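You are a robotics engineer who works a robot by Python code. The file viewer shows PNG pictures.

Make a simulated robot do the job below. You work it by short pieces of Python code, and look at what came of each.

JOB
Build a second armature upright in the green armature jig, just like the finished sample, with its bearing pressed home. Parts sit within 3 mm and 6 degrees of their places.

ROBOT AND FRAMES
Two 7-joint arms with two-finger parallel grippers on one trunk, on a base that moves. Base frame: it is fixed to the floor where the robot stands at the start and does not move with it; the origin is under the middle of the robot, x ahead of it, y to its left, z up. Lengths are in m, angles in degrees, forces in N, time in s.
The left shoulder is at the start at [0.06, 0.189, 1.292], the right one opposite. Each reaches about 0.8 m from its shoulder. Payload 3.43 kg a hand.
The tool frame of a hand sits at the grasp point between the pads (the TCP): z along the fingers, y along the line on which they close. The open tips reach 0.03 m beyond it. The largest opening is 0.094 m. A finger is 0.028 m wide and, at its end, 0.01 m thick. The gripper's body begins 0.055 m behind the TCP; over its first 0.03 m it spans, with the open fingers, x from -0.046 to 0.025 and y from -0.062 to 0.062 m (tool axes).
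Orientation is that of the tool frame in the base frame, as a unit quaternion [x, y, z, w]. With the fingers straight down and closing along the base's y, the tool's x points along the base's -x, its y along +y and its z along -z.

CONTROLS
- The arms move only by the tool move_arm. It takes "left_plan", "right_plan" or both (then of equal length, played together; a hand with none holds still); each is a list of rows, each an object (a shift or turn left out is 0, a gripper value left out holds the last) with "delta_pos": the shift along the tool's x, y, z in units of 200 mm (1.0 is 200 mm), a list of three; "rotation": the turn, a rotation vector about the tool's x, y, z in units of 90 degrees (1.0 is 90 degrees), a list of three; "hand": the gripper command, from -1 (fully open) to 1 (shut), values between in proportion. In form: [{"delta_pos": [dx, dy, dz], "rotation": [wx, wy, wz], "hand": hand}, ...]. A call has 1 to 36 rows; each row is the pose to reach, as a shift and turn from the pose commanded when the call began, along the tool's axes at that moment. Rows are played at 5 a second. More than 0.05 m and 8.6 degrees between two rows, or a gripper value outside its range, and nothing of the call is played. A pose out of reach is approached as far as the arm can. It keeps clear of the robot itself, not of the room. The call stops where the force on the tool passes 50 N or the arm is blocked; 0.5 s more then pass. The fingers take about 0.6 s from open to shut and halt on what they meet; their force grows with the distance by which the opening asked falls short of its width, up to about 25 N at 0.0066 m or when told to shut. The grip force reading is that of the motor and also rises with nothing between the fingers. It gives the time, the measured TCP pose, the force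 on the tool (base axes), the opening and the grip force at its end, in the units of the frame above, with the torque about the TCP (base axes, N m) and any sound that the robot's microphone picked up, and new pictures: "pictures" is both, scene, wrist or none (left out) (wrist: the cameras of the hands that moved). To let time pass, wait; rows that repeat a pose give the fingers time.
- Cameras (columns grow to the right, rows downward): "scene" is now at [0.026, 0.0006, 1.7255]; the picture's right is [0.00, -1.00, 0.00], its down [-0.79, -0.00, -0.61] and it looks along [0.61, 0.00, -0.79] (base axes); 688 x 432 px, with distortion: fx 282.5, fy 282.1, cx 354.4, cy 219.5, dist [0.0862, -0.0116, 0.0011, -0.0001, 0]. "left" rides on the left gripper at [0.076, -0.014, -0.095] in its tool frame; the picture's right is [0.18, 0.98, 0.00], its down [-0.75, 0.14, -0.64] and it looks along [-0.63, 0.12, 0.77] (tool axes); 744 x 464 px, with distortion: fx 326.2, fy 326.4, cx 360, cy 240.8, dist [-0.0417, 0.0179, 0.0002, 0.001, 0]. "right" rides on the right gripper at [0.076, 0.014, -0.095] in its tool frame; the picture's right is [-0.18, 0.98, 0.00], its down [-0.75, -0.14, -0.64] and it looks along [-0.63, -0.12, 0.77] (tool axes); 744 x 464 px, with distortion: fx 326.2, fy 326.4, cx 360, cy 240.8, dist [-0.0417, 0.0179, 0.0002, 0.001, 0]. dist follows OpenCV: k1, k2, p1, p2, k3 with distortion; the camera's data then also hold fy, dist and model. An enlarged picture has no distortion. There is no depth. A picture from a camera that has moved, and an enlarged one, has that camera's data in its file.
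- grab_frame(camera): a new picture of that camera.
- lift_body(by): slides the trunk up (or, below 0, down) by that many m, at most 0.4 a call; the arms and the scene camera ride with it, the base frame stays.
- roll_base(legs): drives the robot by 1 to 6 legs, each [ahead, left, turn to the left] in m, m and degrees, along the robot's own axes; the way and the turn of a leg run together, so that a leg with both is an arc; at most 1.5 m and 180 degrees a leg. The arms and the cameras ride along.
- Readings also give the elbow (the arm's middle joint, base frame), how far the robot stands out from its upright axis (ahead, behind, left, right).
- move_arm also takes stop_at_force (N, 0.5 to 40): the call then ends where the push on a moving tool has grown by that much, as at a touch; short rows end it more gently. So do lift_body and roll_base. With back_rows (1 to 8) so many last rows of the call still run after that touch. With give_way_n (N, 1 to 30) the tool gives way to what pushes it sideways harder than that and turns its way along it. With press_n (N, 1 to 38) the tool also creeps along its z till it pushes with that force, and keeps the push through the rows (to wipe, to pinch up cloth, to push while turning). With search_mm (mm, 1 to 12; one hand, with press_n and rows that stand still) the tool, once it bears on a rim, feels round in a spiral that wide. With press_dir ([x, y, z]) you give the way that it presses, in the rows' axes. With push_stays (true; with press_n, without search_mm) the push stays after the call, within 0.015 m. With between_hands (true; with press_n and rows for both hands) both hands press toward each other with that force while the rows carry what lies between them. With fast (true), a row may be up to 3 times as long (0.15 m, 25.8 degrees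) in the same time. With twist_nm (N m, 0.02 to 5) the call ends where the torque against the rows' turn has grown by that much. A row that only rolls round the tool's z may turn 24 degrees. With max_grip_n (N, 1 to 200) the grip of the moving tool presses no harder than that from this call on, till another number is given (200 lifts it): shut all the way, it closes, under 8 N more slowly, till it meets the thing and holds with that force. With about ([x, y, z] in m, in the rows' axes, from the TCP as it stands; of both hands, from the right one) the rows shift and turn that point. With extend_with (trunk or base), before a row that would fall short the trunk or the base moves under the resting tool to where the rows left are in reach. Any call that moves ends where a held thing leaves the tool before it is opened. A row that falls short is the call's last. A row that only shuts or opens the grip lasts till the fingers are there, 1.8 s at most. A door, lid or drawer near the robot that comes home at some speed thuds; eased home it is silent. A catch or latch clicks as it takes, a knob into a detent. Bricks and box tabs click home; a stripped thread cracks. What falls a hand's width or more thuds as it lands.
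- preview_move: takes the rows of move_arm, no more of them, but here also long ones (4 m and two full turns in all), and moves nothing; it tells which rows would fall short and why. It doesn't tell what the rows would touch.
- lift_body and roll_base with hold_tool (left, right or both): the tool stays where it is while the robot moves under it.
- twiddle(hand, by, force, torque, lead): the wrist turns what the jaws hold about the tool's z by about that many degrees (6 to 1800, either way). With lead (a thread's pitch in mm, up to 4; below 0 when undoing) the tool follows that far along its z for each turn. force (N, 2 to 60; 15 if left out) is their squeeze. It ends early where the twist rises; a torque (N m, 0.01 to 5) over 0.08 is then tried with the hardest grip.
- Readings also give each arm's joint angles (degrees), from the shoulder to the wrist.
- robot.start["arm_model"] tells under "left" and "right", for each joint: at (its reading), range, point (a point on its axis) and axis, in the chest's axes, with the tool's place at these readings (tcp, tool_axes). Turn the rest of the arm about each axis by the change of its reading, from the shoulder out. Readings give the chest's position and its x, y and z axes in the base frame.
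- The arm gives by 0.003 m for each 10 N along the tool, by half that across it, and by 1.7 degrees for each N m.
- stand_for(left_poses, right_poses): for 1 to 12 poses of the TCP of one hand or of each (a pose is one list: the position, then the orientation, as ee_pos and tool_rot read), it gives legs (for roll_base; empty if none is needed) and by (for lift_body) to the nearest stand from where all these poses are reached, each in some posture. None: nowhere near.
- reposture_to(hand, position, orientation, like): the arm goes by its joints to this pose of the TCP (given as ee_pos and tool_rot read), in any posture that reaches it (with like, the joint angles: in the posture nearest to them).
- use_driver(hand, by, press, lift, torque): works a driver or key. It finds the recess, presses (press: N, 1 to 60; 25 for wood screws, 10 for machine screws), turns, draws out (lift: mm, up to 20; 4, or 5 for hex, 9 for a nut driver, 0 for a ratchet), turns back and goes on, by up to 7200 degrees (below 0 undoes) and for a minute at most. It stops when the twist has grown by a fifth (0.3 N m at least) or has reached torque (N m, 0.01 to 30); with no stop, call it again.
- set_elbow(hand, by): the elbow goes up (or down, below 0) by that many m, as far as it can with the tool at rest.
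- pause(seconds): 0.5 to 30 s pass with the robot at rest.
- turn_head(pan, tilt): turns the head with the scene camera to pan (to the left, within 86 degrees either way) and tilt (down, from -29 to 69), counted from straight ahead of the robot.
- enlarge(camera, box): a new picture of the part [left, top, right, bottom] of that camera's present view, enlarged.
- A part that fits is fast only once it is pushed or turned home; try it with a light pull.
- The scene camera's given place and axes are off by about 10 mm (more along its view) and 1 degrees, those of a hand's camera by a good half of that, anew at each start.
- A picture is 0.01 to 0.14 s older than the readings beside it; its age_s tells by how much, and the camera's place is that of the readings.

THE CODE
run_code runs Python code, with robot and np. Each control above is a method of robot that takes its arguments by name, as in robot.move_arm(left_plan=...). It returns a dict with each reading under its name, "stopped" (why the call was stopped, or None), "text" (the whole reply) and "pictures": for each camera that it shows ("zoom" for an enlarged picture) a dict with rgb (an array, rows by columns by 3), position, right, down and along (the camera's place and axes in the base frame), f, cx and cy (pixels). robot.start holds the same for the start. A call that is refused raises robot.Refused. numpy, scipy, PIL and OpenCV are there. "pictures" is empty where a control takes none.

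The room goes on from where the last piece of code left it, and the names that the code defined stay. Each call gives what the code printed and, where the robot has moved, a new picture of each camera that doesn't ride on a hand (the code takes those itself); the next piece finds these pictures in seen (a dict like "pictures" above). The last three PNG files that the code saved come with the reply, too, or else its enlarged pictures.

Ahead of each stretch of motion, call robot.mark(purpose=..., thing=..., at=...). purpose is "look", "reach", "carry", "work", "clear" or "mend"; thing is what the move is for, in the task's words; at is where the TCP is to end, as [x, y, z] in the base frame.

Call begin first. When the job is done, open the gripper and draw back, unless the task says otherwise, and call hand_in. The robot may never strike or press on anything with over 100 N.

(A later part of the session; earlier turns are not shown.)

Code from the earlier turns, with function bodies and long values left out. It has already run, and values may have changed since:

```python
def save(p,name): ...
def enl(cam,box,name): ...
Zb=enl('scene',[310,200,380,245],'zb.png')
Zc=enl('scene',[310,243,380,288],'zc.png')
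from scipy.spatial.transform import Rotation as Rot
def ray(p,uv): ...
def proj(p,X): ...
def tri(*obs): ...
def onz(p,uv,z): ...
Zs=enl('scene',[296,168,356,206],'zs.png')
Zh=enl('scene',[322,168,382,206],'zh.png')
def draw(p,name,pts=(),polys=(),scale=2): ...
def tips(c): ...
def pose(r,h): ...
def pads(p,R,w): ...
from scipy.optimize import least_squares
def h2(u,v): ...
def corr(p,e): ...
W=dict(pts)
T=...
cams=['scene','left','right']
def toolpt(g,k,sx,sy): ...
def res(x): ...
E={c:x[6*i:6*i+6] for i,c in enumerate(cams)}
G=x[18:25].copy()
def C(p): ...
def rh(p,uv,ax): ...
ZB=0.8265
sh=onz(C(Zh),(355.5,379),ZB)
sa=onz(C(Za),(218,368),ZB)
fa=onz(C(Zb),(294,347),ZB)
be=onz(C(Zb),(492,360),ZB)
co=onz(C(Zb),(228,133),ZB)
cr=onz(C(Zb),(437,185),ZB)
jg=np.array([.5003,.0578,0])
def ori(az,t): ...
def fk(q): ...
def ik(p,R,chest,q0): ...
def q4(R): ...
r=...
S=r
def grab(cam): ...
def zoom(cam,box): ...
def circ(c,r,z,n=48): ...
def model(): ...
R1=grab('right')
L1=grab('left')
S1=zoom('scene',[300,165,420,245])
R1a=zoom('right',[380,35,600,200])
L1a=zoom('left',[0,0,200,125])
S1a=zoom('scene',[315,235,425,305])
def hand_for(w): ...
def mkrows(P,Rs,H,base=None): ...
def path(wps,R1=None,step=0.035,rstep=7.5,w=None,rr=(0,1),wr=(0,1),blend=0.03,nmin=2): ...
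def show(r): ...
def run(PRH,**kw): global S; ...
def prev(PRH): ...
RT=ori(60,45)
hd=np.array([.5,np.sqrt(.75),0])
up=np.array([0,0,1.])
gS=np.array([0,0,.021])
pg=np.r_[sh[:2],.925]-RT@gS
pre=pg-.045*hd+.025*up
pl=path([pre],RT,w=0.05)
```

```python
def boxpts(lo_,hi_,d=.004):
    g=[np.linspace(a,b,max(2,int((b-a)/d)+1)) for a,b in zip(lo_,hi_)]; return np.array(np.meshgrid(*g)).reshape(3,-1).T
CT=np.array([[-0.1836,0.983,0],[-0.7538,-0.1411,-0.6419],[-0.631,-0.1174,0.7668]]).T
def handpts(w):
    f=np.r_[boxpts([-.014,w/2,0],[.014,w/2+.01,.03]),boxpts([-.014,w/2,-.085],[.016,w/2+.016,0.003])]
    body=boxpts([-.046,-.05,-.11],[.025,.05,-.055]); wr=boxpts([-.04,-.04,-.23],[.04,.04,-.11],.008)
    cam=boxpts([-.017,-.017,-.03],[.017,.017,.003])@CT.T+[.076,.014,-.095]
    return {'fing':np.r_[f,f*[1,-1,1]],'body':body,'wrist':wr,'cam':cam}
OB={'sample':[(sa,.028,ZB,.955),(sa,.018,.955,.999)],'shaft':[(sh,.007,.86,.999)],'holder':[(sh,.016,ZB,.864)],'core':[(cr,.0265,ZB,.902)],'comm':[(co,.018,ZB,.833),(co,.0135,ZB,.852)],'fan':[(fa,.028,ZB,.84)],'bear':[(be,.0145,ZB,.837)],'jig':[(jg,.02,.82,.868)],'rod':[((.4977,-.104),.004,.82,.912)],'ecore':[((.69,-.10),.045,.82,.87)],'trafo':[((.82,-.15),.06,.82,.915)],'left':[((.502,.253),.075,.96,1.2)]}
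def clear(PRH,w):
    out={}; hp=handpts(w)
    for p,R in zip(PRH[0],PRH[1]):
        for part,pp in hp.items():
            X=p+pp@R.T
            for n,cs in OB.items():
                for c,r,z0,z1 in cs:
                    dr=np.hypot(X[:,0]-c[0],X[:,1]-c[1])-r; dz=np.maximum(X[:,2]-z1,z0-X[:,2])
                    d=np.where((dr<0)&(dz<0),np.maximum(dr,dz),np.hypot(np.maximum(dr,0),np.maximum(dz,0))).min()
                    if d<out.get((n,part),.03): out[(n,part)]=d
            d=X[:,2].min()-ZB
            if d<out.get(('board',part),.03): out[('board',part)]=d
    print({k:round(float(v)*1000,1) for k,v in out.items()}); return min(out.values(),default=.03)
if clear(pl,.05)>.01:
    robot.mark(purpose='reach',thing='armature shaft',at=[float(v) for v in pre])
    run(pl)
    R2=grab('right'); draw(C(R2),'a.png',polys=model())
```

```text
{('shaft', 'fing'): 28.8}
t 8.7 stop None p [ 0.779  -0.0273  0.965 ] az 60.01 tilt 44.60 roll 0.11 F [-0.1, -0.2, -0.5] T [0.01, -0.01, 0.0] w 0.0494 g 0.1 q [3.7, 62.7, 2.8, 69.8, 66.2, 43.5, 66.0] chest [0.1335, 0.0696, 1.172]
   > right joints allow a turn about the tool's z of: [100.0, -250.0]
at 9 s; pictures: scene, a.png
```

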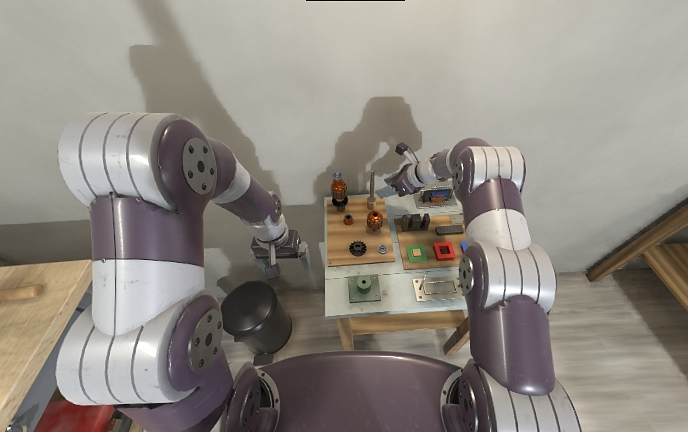

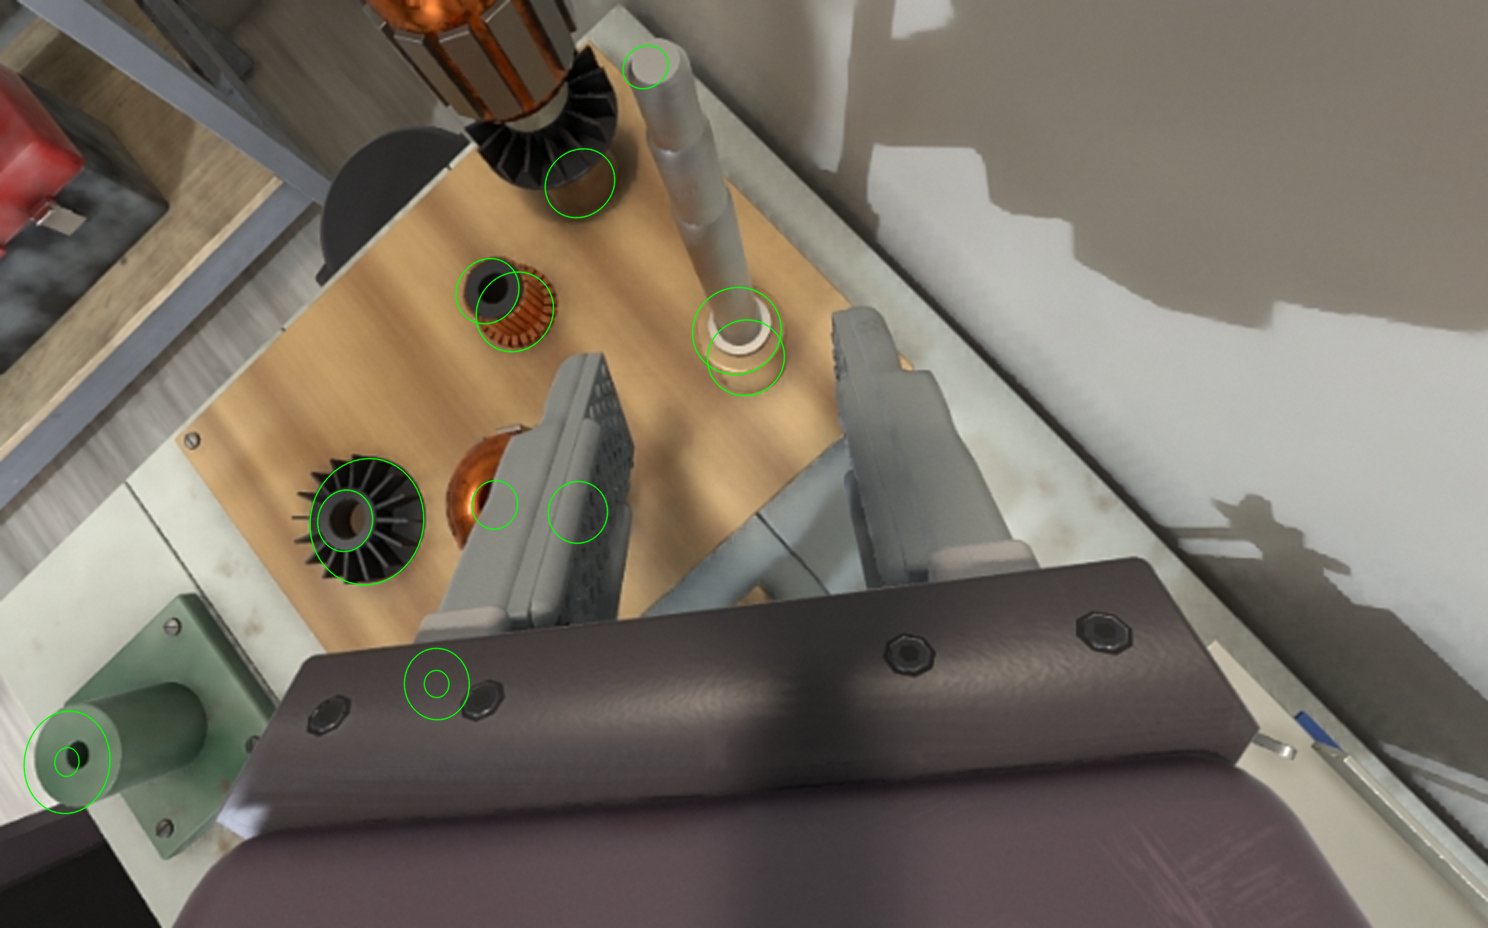

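```python
def add(pic,two=False,**kw):
    for n,uv in kw.items(): W.setdefault(n,[]); W[n]=W[n]+[(pic,h2(*uv) if two else uv)]
add(R2,True,bore=(78,755),jFL=(172,626),jNR=(165,828),bNL=(192,440),fan=(348,519),comm=(492,288),stop=(650,64),collar=(740,325))
add(R1a,jNR=(157,160),jNL=(383,99),jFL=(381,282),jFR=(182,329),bore=(302.5,266.5),bNL=(555,387))
add(L1a,jNR=(105,28),jNL=(501,76),jFL=(596,404),bore=(235.5,277.5))
add(S1a,jFL=(230,272),jNL=(239,389),jNR=(386,378),jFR=(371,262),bore=(307,289),bNL=(97,176),fan=(267,72),kFL=(632,285),kNL=(654,381))
add(R1,True,kNL=(555,228),kFL=(593,321),kNR=(330,293),kFR=(384,375),tNL=(664,395),bear=(804,471))
add(L1,True,bear=(141,405),fan=(316,447),core=(168,641))
add(S1,True,comm=(561,562),core=(853,534),stop=(825,65),satop=(443,91))
add(Zb,core=(432.5,70.5)); add(Zh,stop=(340,35),collar=(353,301)); add(Zc,bore=(322.5,180.5)); add(Zs,satop=(300,58.5))
def BA(verbose=True):
    global E,G,PT
    names=list(W); key=lambda p:(p['cam'],)+tuple(np.round(p['position'],2))
    views=sorted({key(p) for n in names for p,_ in W[n]}); nv=len(views); vi={k:i for i,k in enumerate(views)}
    def res(x):
        E={c:x[6*i:6*i+6] for i,c in enumerate(cams)}; g=x[18:25]; V=x[25:25+6*nv].reshape(-1,6); X=x[25+6*nv:].reshape(-1,3); r=[]; cache={}
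        for c in cams:
            s=1 if c=='scene' else .55
            r+=list(E[c][:3]/(s*np.array([.008,.008,.012])))+list(E[c][3:]/(s*.014))
        r+=[(g[0]-.013)/.001,(g[1]-.047)/.0007,(g[2]-.03)/.001,(g[3]-.025)/.003]
        r+=list((V/np.array([.0004]*3+[.0012]*3)).ravel())
        for pic,P,k,sx,sy,uv in T:
            sig=(0.0025 if pic['cam']!='scene' else .0012)*pic['f']
            if ('t',id(pic)) not in cache: cache['t',id(pic)]=corr(pic,E[pic['cam']])
            r+=list((proj(cache['t',id(pic)],P[0]+P[1]@toolpt(g,k,sx,sy))-uv)/sig)
        for n,Xi in zip(names,X):
            for pic,uv in W[n]:
                sig=(0.002 if pic['cam']!='scene' else .0006)*pic['f']
                if id(pic) not in cache: cache[id(pic)]=corr(pic,E[pic['cam']]+V[vi[key(pic)]])
                r+=list((proj(cache[id(pic)],Xi)-uv)/sig)
        d=dict(zip(names,X))
        for grp in (['jNL','jNR','jFL','jFR'],['kNL','kFL','kNR','kFR'],['cNL','cNR'],['bNL','tNL']):
            for a in grp[1:]: r.append((d[a][2]-d[grp[0]][2])/.0005)
        return np.array(r)
    x0=np.r_[np.concatenate([E[c] for c in cams]),G,np.zeros(6*nv),np.concatenate([tri(*[(C(p),u) for p,u in W[n]])[0] for n in names])]
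    s=least_squares(res,x0,x_scale=.001,max_nfev=8); x=s.x; sd=np.sqrt(np.diag(np.linalg.inv(s.jac.T@s.jac)))
    E={c:x[6*i:6*i+6] for i,c in enumerate(cams)}; G=x[18:25].copy(); PT=dict(zip(names,x[25+6*nv:].reshape(-1,3)))
    for i,c in enumerate(cams): print(c,E[c][:3]*1000,np.degrees(E[c][3:]),'sd',sd[6*i:6*i+3]*1000)
    print(G,'rms',np.sqrt(np.mean(s.fun**2)),np.abs(s.fun).max())
    for k,v in zip(views,x[25:25+6*nv].reshape(-1,6)): print(k[0],np.array(k[1:]),(v[:3]*1000).round(2),np.degrees(v[3:]).round(2))
    for n,q in zip(names,sd[25+6*nv:].reshape(-1,3)): print(n,PT[n],(q*1000).round(1))
BA()
```

```text
scene [ 4.6825 -1.7472 -1.3677] [-0.1453 -1.0448  0.9474] sd [1.6696 2.0437 1.3823]
left [-4.5187 -5.2049 -1.512 ] [ 0.1318 -0.6845  0.0512] sd [0.2217 0.6602 1.0917]
right [-0.3125  1.659  -5.333 ] [ 0.0861 -0.0664 -0.0411] sd [0.1838 0.6667 1.0903]
[ 0.0136  0.0473  0.0297  0.0238  0.0393  0.0216 -0.063 ] rms 0.3784049991601518 1.5516051219289233
left [0.3  0.17 1.2 ] [-0.01  0.02  0.1 ] [ 0. -0.  0.]
left [0.43 0.24 1.08] [-0.21  0.19  0.04] [-0.01 -0.02 -0.02]
right [ 0.26 -0.08  1.24] [-0.18 -0.15  0.1 ] [ 0.03 -0.06  0.01]
right [ 0.39 -0.01  1.12] [ 0.29 -0.   -0.1 ] [-0.01  0.07 -0.01]
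right [ 0.79 -0.04  1.09] [-0.04  0.08 -0.01] [-0.02 -0.01 -0.02]
scene [0.03 0.   1.73] [-0.04  0.02 -0.12] [-0.02 -0.02 -0.  ]
scene [0.16 0.07 1.61] [-0.04  0.03 -0.  ] [-0.01 -0.01  0.01]
jNL [0.4701 0.0895 0.828 ] [0.6 0.4 1.3]
jNR [0.4751 0.0215 0.8278] [0.6 0.5 1.3]
jFL [0.5283 0.0939 0.828 ] [0.6 0.5 1.3]
jFR [0.533  0.0258 0.8281] [0.7 0.5 1.3]
bNL [0.5825 0.1611 0.8258] [0.7 0.6 1.3]
bear [ 0.6282 -0.0047  0.8344] [0.9 0.6 1.5]
comm [0.745  0.1063 0.8503] [0.7 0.7 1.3]
fan [0.6345 0.075  0.8387] [0.7 0.5 1.3]
tNL [ 0.5691 -0.0734  0.8258] [1.  0.7 1.4]
kNL [ 0.4739 -0.1021  0.8232] [0.8 0.6 1.7]
kFL [ 0.5217 -0.0985  0.8232] [0.9 0.6 1.7]
kNR [ 0.4823 -0.2219  0.8232] [1.  1.  1.8]
kFR [ 0.5303 -0.2186  0.8232] [1.1 1.1 1.8]
cNL [0.4247 0.1667 0.8176] [1.  0.7 2.1]
cNR [ 0.4665 -0.4208  0.8176] [1.4 1.5 2.2]
bore [0.5017 0.0576 0.865 ] [0.6 0.4 1.2]
stop [0.8099 0.0249 0.9982] [0.6 0.7 1.2]
collar [0.8108 0.0242 0.8679] [0.7 0.7 1.8]
core [0.7157 0.0176 0.8998] [1.1 0.6 1.6]
satop [0.8062 0.1351 0.994 ] [12.6  1.9 11.9]
at 9 s; pictures: none, as the robot has not moved
```

```python
ZB=.8245
sh[:2]=[.8103,.0246]; jg[:2]=PT['bore'][:2]; fa[:2]=PT['fan'][:2]; be[:2]=PT['bear'][:2]; co[:2]=PT['comm'][:2]; cr[:2]=PT['core'][:2]
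pg=np.r_[sh[:2],.925]-RT@gS
pl=path([pg],RT,step=.018,w=.04); clear(pl,.05)
robot.mark(purpose='reach',thing='armature shaft',at=[float(v) for v in pg])
def plus(pl,h,n=1): return np.r_[pl[0],[pl[0][-1]]*n],list(pl[1])+[pl[1][-1]]*n,list(pl[2])+[h]*n
run(plus(pl,1.0))
R3=grab('right'); S3=zoom('scene',[335,150,425,215]); draw(C(R3),'a.png',polys=[circ(sh,.0036,.998),circ(sh,.011,.868)]); draw(C(S3),'b.png',polys=[circ(sh,.0036,.998),circ(sh,.011,.868)])
```

```text
{('shaft', 'fing'): 17.8, ('shaft', 'body'): 29.1}
t 10.4 stop None p [0.8006 0.0116 0.9392] az 60.09 tilt 45.24 roll 0.23 F [0.4, 0.2, 0.3] T [0.05, -0.01, 0.0] w 0.0132 g 25.4 q [-0.4, 71.4, 0.3, 60.0, 65.0, 42.5, 71.8] chest [0.1335, 0.0698, 1.172]
   > right joints allow a turn about the tool's z of: [100.0, -250.0]
at 10 s; pictures: scene, a.png, b.png
```

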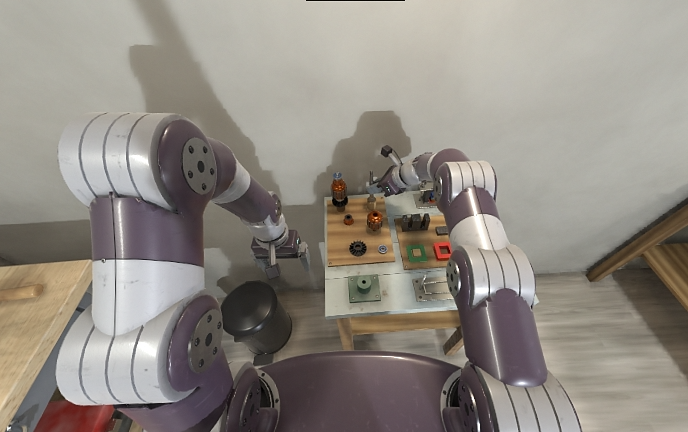

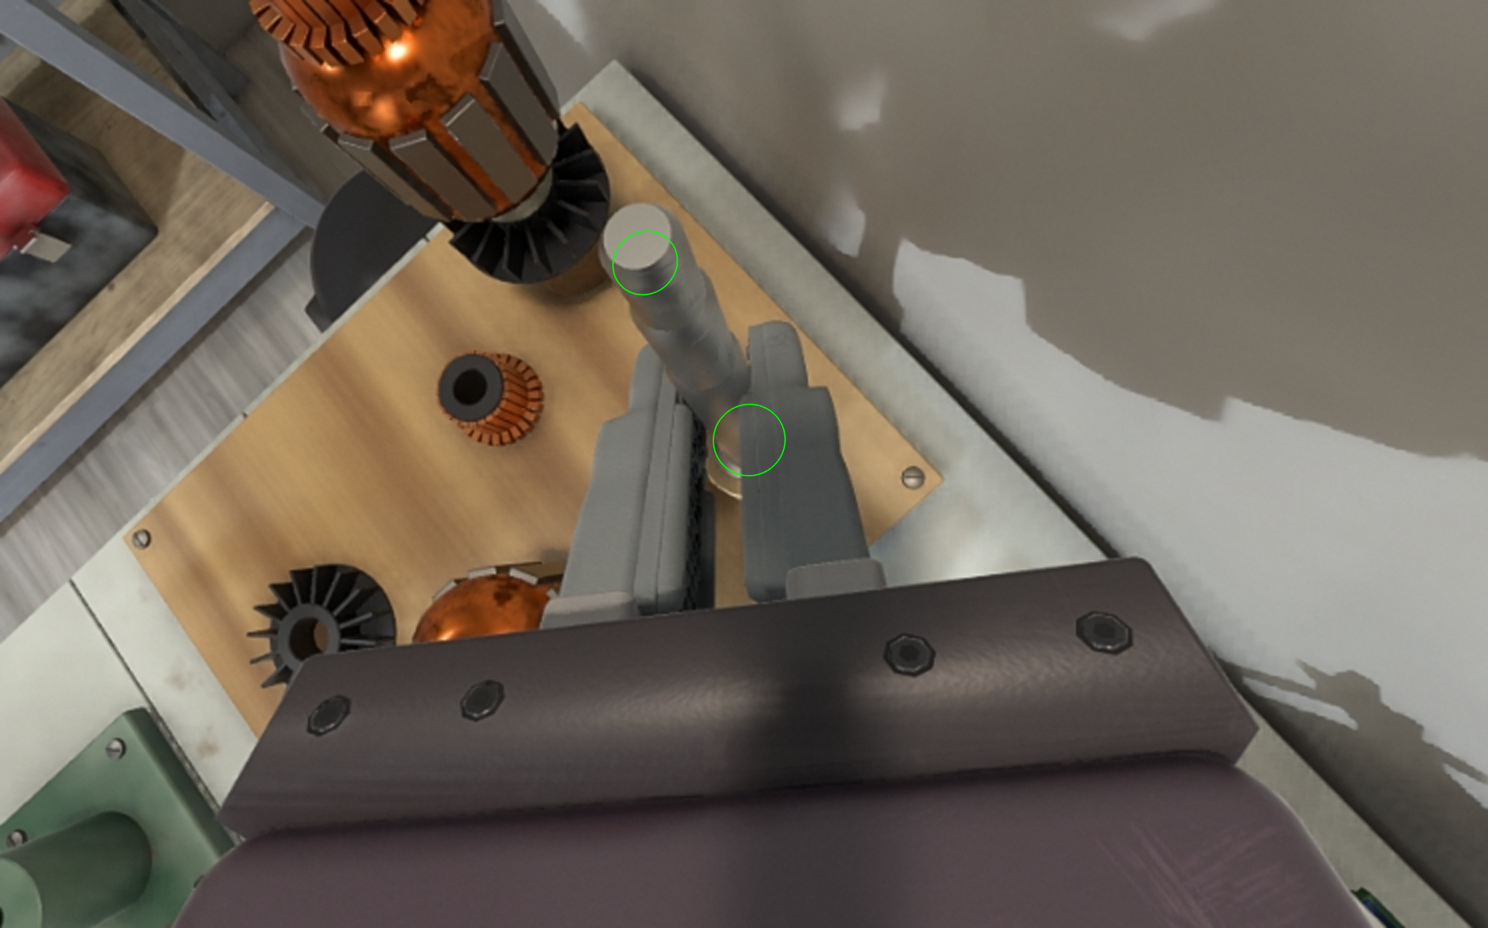

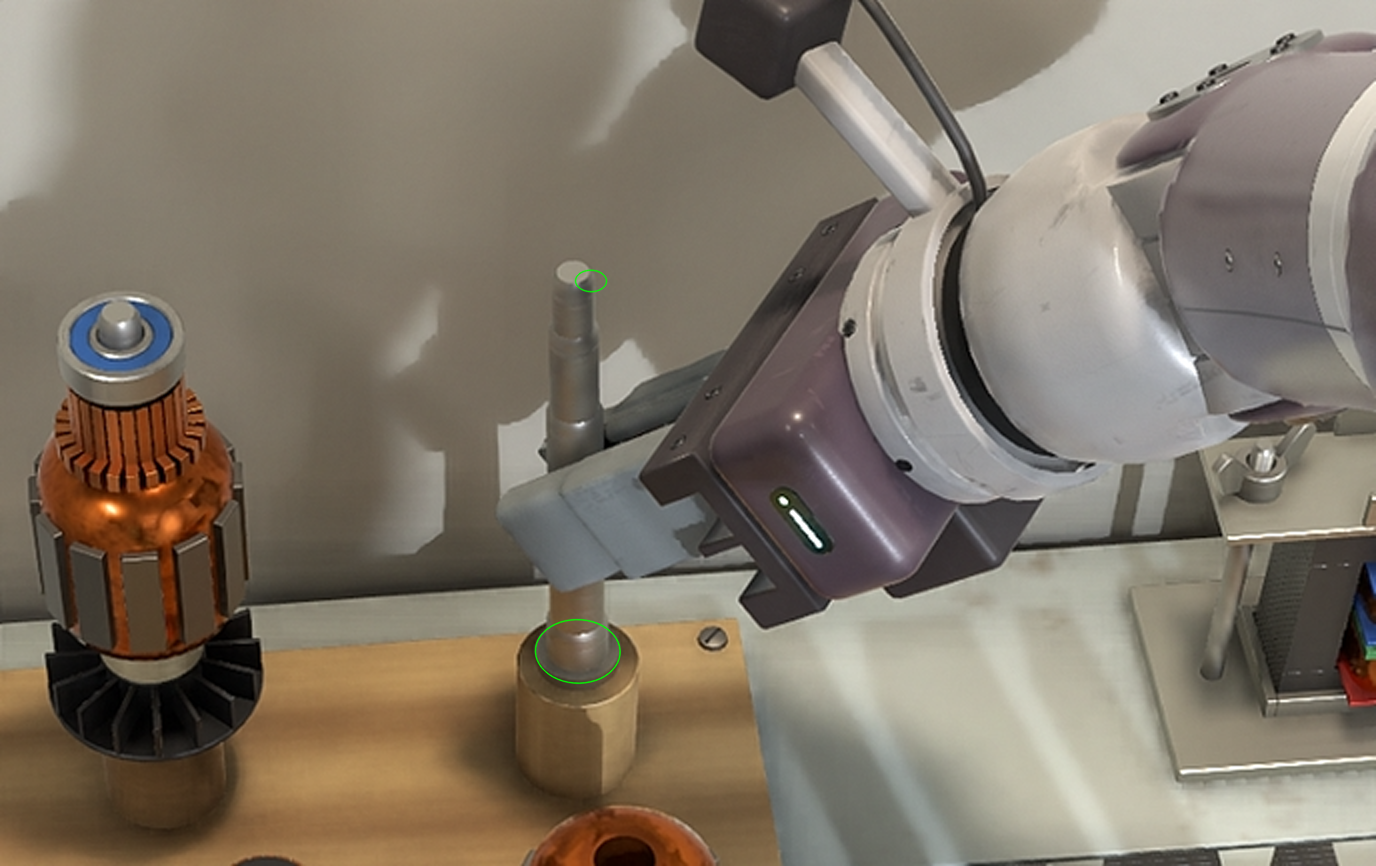

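```python
print(tri((C(R3),h2(638,236)),(C(S3),h2(573,272))))
p0,_=pose(S,'right'); d=np.r_[jg[:2]-sh[:2],0]
end=p0+d+.06*up
def cat(a,b): return np.r_[a[0],b[0]],list(a[1])+list(b[1]),list(a[2])+list(b[2])
def pathfrom(p,R,*a,**k):
    global S
    S0=S; S={'right_ee_pos':p,'right_tool_rot':Rot.from_matrix(R).as_quat()}
    try: return path(*a,**k)
    finally: S=S0
Rn=pose(S,'right')[1]
lift=(np.array([p0+z*(up+.02*hd) for z in (.003,.008,.016,.026,.038)]),[Rn]*5,[None]*5)
pl=cat(lift,pathfrom(lift[0][-1],Rn,[p0+.105*up,p0+d+.105*up,end],Rn,step=.035,blend=.035))
del OB['shaft']; clear(pl,.014); prev(pl)
robot.mark(purpose='carry',thing='armature shaft',at=[float(v) for v in end])
run(pl)
R4=grab('right'); L4=zoom('left',[0,0,300,300]); S4=zoom('scene',[310,235,430,310])
draw(C(R4),'a.png'); draw(C(L4),'b.png'); draw(C(S4),'c.png')
```

```text
(array([0.8119, 0.028 , 0.9985]), [np.float64(0.8), np.float64(0.8)])
{}
19 every row is in reach
t 14.7 stop None p [0.4933 0.0443 1.0007] az 60.13 tilt 45.05 roll 0.13 F [-0.2, 0.5, -1.3] T [-0.06, 0.02, 0.0] w 0.0133 g 25.4 q [-9.3, 9.3, 39.2, 125.0, 123.8, 41.3, 7.3] chest [0.1314, 0.0701, 1.1735]
   > right joints allow a turn about the tool's z of: [170.0, -200.0]
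at 15 s; pictures: scene, a.png, b.png, c.png
```

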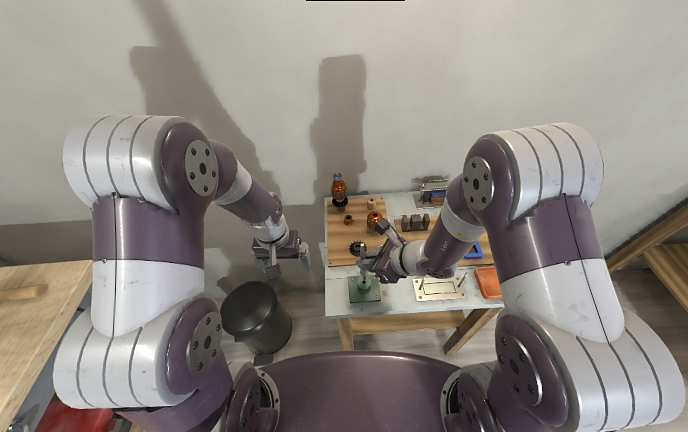

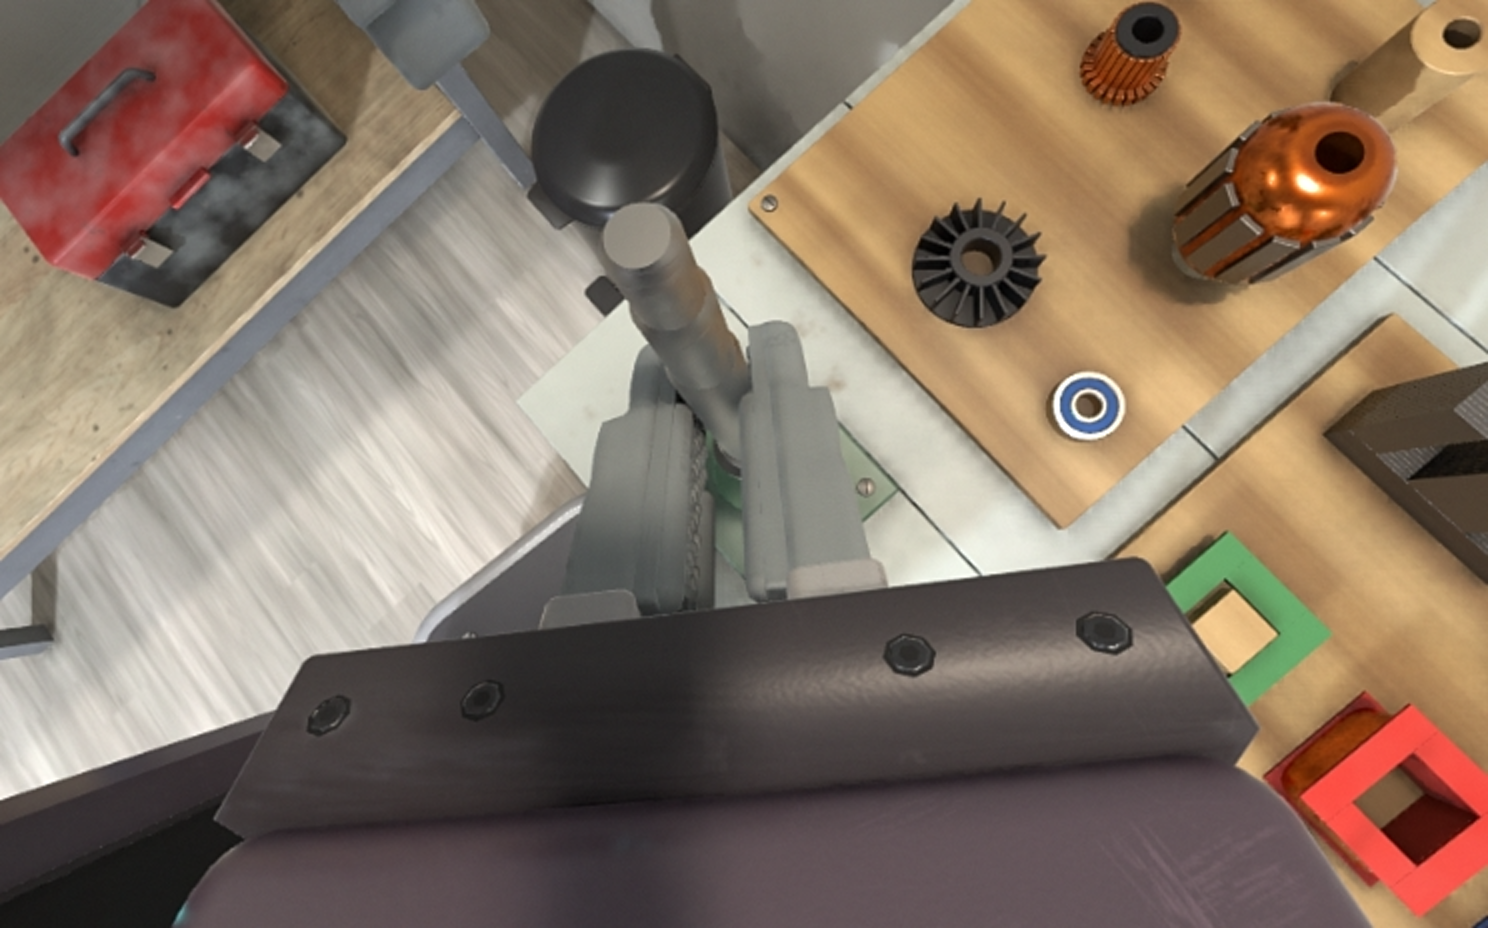

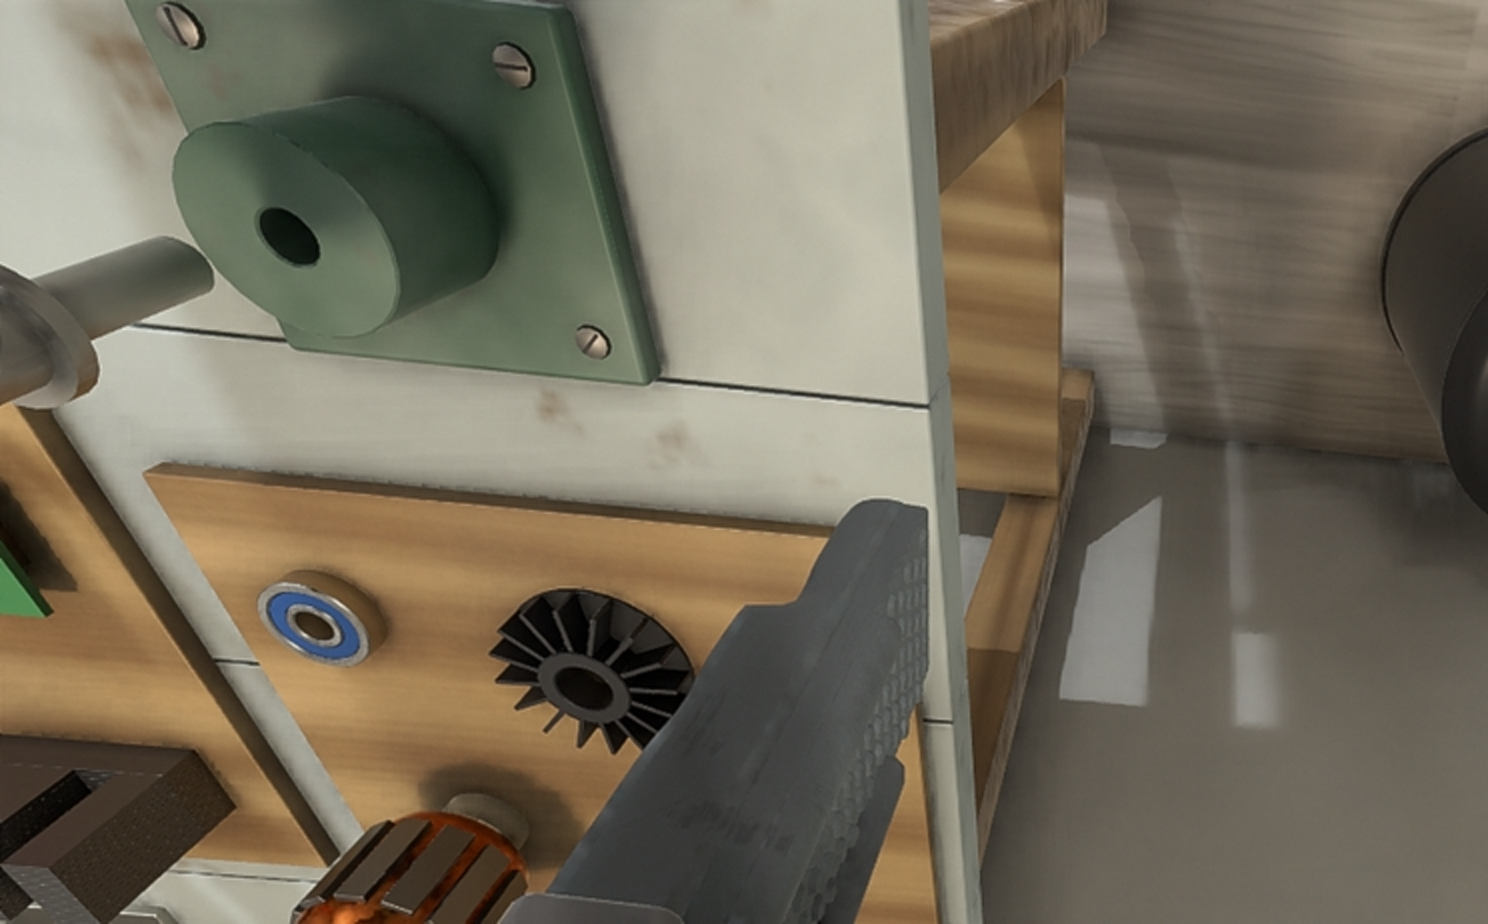

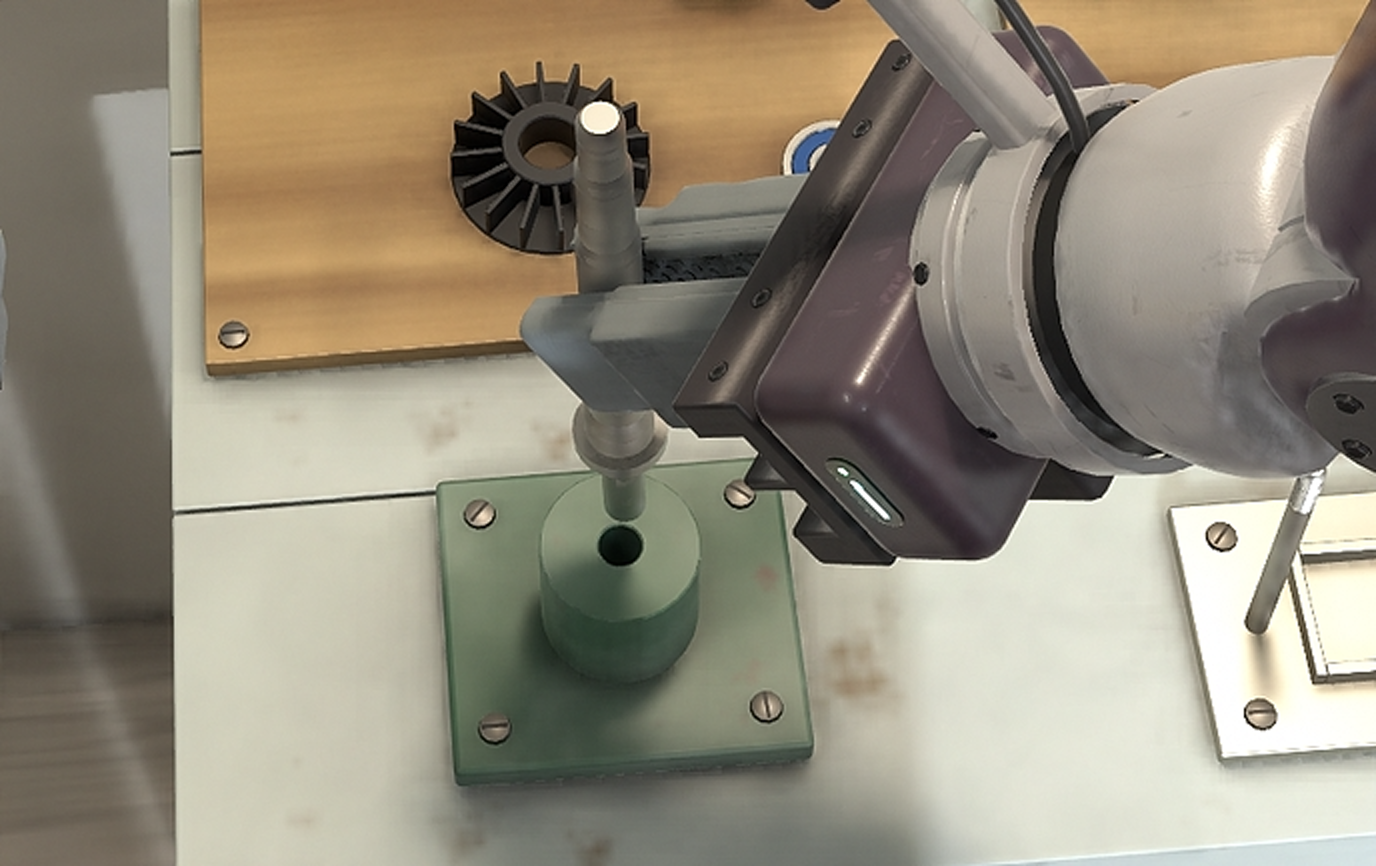

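```python
add(R3,True,bNL=(141,538),jFL=(115,748),jNL=(16,838),comm=(470,387),fan=(308,637))
add(R4,True,bNL=(769,203),jFR=(866,487),fan=(981,256),bear=(1089,405),core=(1340,152),comm=(1147,29),htop=(637,236))
add(L4,True,jNR=(179,26),jNL=(512,66),jFL=(591,342),bore=(288,236),bear=(314,624),fan=(584,688))
add(S4,True,jFL=(479,513),jFR=(739,493),jNL=(494,728),jNR=(766,706),bore=(620.5,545.5),bNL=(233,334),kFL=(1221,536),kNL=(1260,713),htop=(599.5,117.5))
BA()
b=tri((C(L4),h2(288,236)),(C(S4),h2(620.5,545.5))); tip=tri((C(L4),h2(182,266)),(C(S4),h2(624.5,500))); print(b,tip)
L4a=zoom('left',[0,40,110,120]); S4a=zoom('scene',[340,265,390,297])
top=PT['htop']; tp=tip[0]; axv=(top-tp)/np.linalg.norm(top-tp); print(axv,np.linalg.norm(top-tp))
cs=[circ(tp,.005,tp[2]),circ(b[0],.0055,b[0][2])]+[circ(top-axv*.1305,.011,top[2]-.1305)]
draw(C(L4a),'a.png',polys=cs);draw(C(S4a),'b.png',polys=cs)
```

```text
scene [ 4.0496 -1.3273 -1.4112] [-0.1063 -0.9873  0.9591] sd [1.539  1.423  1.3104]
left [-4.4298 -5.2588 -1.854 ] [ 0.0643 -0.7283  0.0752] sd [0.2102 0.5183 1.0105]
right [-0.252   1.6045 -5.6858] [ 0.016  -0.1146 -0.0176] sd [0.1685 0.5105 1.0057]
[ 0.0136  0.0474  0.0295  0.024   0.0394  0.0216 -0.0633] rms 0.7213959016869065 4.225752964060526
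left [0.3  0.17 1.2 ] [-0.17  0.02  0.11] [ 0.   -0.03 -0.  ]
left [0.43 0.24 1.08] [0.07 0.21 0.07] [-0.02  0.01 -0.01]
right [ 0.26 -0.08  1.24] [-0.18 -0.17  0.08] [ 0.04 -0.06  0.02]
right [ 0.39 -0.01  1.12] [ 0.2   0.04 -0.2 ] [-0.01  0.05 -0.01]
right [0.5  0.03 1.12] [0.01 0.11 0.05] [-0.02 -0.01  0.03]
right [ 0.79 -0.04  1.09] [-0.13  0.29 -0.05] [-0.05 -0.02 -0.04]
right [ 0.81 -0.01  1.06] [ 0.07 -0.34 -0.01] [ 0.04  0.02 -0.02]
scene [0.03 0.   1.73] [-0.04  0.01 -0.08] [-0.01 -0.02  0.  ]
scene [0.16 0.07 1.61] [0.   0.02 0.04] [-0.    0.01  0.01]
jNL [0.47   0.089  0.8291] [0.5 0.4 1.1]
jNR [0.475  0.0211 0.829 ] [0.5 0.4 1.1]
jFL [0.528  0.0932 0.8292] [0.5 0.4 1.1]
jFR [0.5328 0.0253 0.8292] [0.6 0.4 1.2]
bNL [0.5823 0.1603 0.827 ] [0.5 0.5 1.1]
bear [ 0.6282 -0.0053  0.8352] [0.7 0.5 1.3]
comm [0.7445 0.1054 0.8513] [0.5 0.5 1.1]
fan [0.634  0.0742 0.84  ] [0.5 0.4 1.1]
tNL [ 0.5687 -0.0737  0.827 ] [0.9 0.7 1.2]
kNL [ 0.4737 -0.1024  0.8242] [0.7 0.5 1.6]
kFL [ 0.5215 -0.0989  0.8242] [0.8 0.6 1.7]
kNR [ 0.482  -0.222   0.8242] [0.9 1.  1.7]
kFR [ 0.53   -0.2188  0.8242] [1.  1.  1.7]
cNL [0.4249 0.1662 0.8183] [0.9 0.7 2.1]
cNR [ 0.4663 -0.4211  0.8183] [1.3 1.4 2.1]
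bore [0.5014 0.0571 0.8661] [0.5 0.4 1.1]
stop [0.8094 0.0242 0.999 ] [0.5 0.6 1.1]
collar [0.8101 0.0235 0.8693] [0.7 0.7 1.7]
core [0.7164 0.0171 0.8996] [1.  0.5 1.4]
satop [0.806  0.1344 0.9947] [12.5  1.8 11.8]
htop [0.5036 0.0616 1.059 ] [0.4 0.6 1.1]
(array([0.5006, 0.057 , 0.8679]), [np.float64(0.0), np.float64(0.0)]) (array([0.5004, 0.0562, 0.893 ]), [np.float64(0.3), np.float64(0.3)])
[0.0194 0.0327 0.9993] 0.16609162389890259
at 15 s; pictures: a.png, b.png
```

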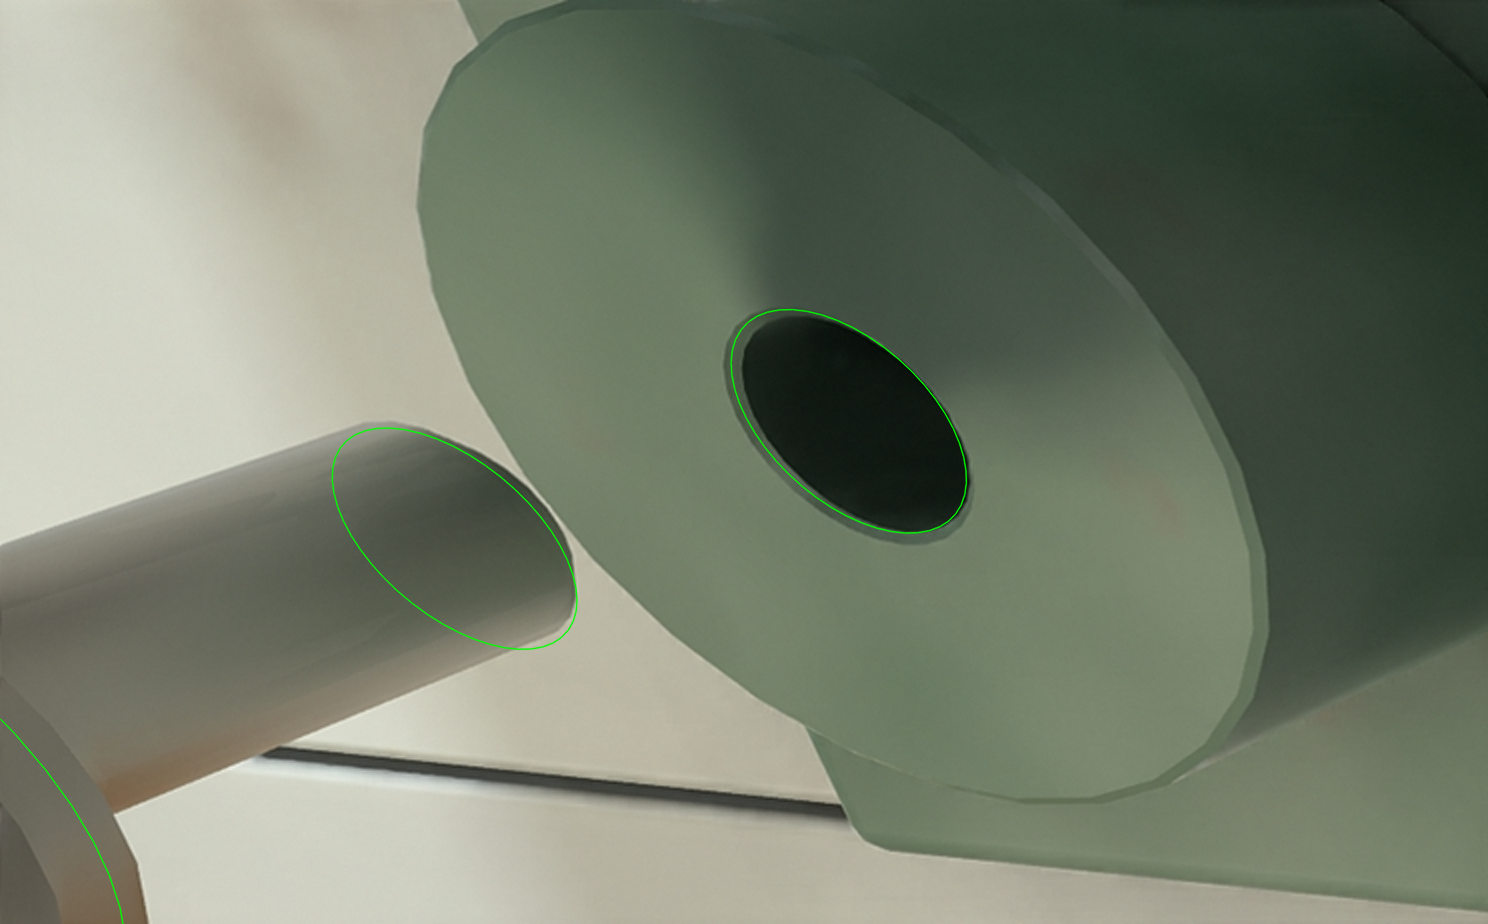

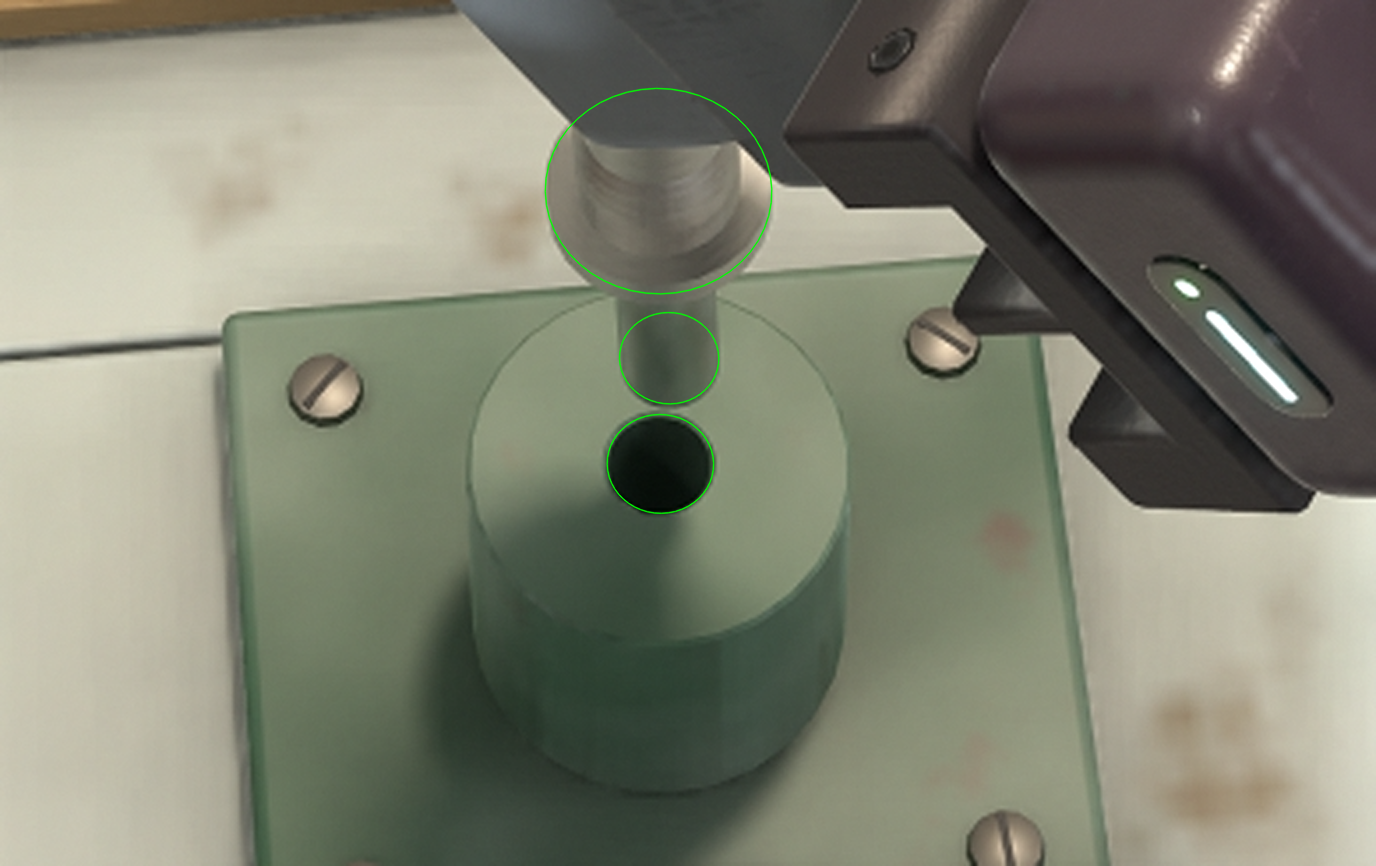

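```python
p0,Rn=pose(S,'right')
def align(a,b=up):
    c=np.cross(a,b); return Rot.from_rotvec(c/np.linalg.norm(c)*np.arcsin(np.linalg.norm(c))).as_matrix()
a=np.array([.017,.031,1]); dR=align(a/np.linalg.norm(a))
tp=tp+[-.0002,.0001,0]
tgt=b[0]+.004*up; p1=tgt+dR@(p0-tp); R1_=dR@Rn
robot.mark(purpose='carry',thing='armature shaft',at=[float(v) for v in p1-.034*up])
run(path([p1],R1_,step=.008))
L5=zoom('left',[0,40,110,120]); S5=zoom('scene',[335,245,405,295]); R5=grab('right')
cs=[circ(tgt,.005,tgt[2]+z) for z in (0,.015)]+[circ(tgt,.011,tgt[2]+.0345),circ(tgt,.0036,tgt[2]+.166)]
draw(C(L5),'a.png',polys=cs);draw(C(S5),'b.png',polys=cs)
for n in W:
    for p,u in W[n]:
        e=(proj(C(p),PT[n])-u)/p['f']*1000
        if np.abs(e).max()>(5 if p['cam']!='scene' else 1.5): print(n,p['cam'],p['position'],np.round(u),e)
```

```text
t 15.9 stop None p [0.4923 0.0424 0.98  ] az 60.27 tilt 47.07 roll -0.08 F [-0.4, 0.3, -1.2] T [0.0, 0.0, 0.03] w 0.0133 g 24.6 q [-7.9, 14.0, 41.7, 123.5, 127.2, 46.7, 0.8] chest [0.1315, 0.0701, 1.1736]
   > right joints allow a turn about the tool's z of: [180.0, -190.0]
jNL left [0.4251 0.2394 1.085 ] [501  76] [-6.098   1.4758]
jNL left [0.4253 0.2374 1.0847] [256.  33.] [8.5427 2.1887]
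jNR left [0.4251 0.2394 1.085 ] [105  28] [-7.0055  1.465 ]
jNR left [0.4253 0.2374 1.0847] [89. 13.] [9.4864 2.0301]
jFL left [0.4251 0.2394 1.085 ] [596 404] [-6.0206  1.7592]
jFL left [0.4253 0.2374 1.0847] [295. 171.] [7.0439 2.0138]
fan left [0.4253 0.2374 1.0847] [292. 344.] [6.0579 0.8618]
bore left [0.4251 0.2394 1.085 ] [236. 278.] [-7.3965  2.7338]
bore left [0.4253 0.2374 1.0847] [144. 118.] [8.854  2.7329]
at 16 s; pictures: scene, a.png, b.png
```

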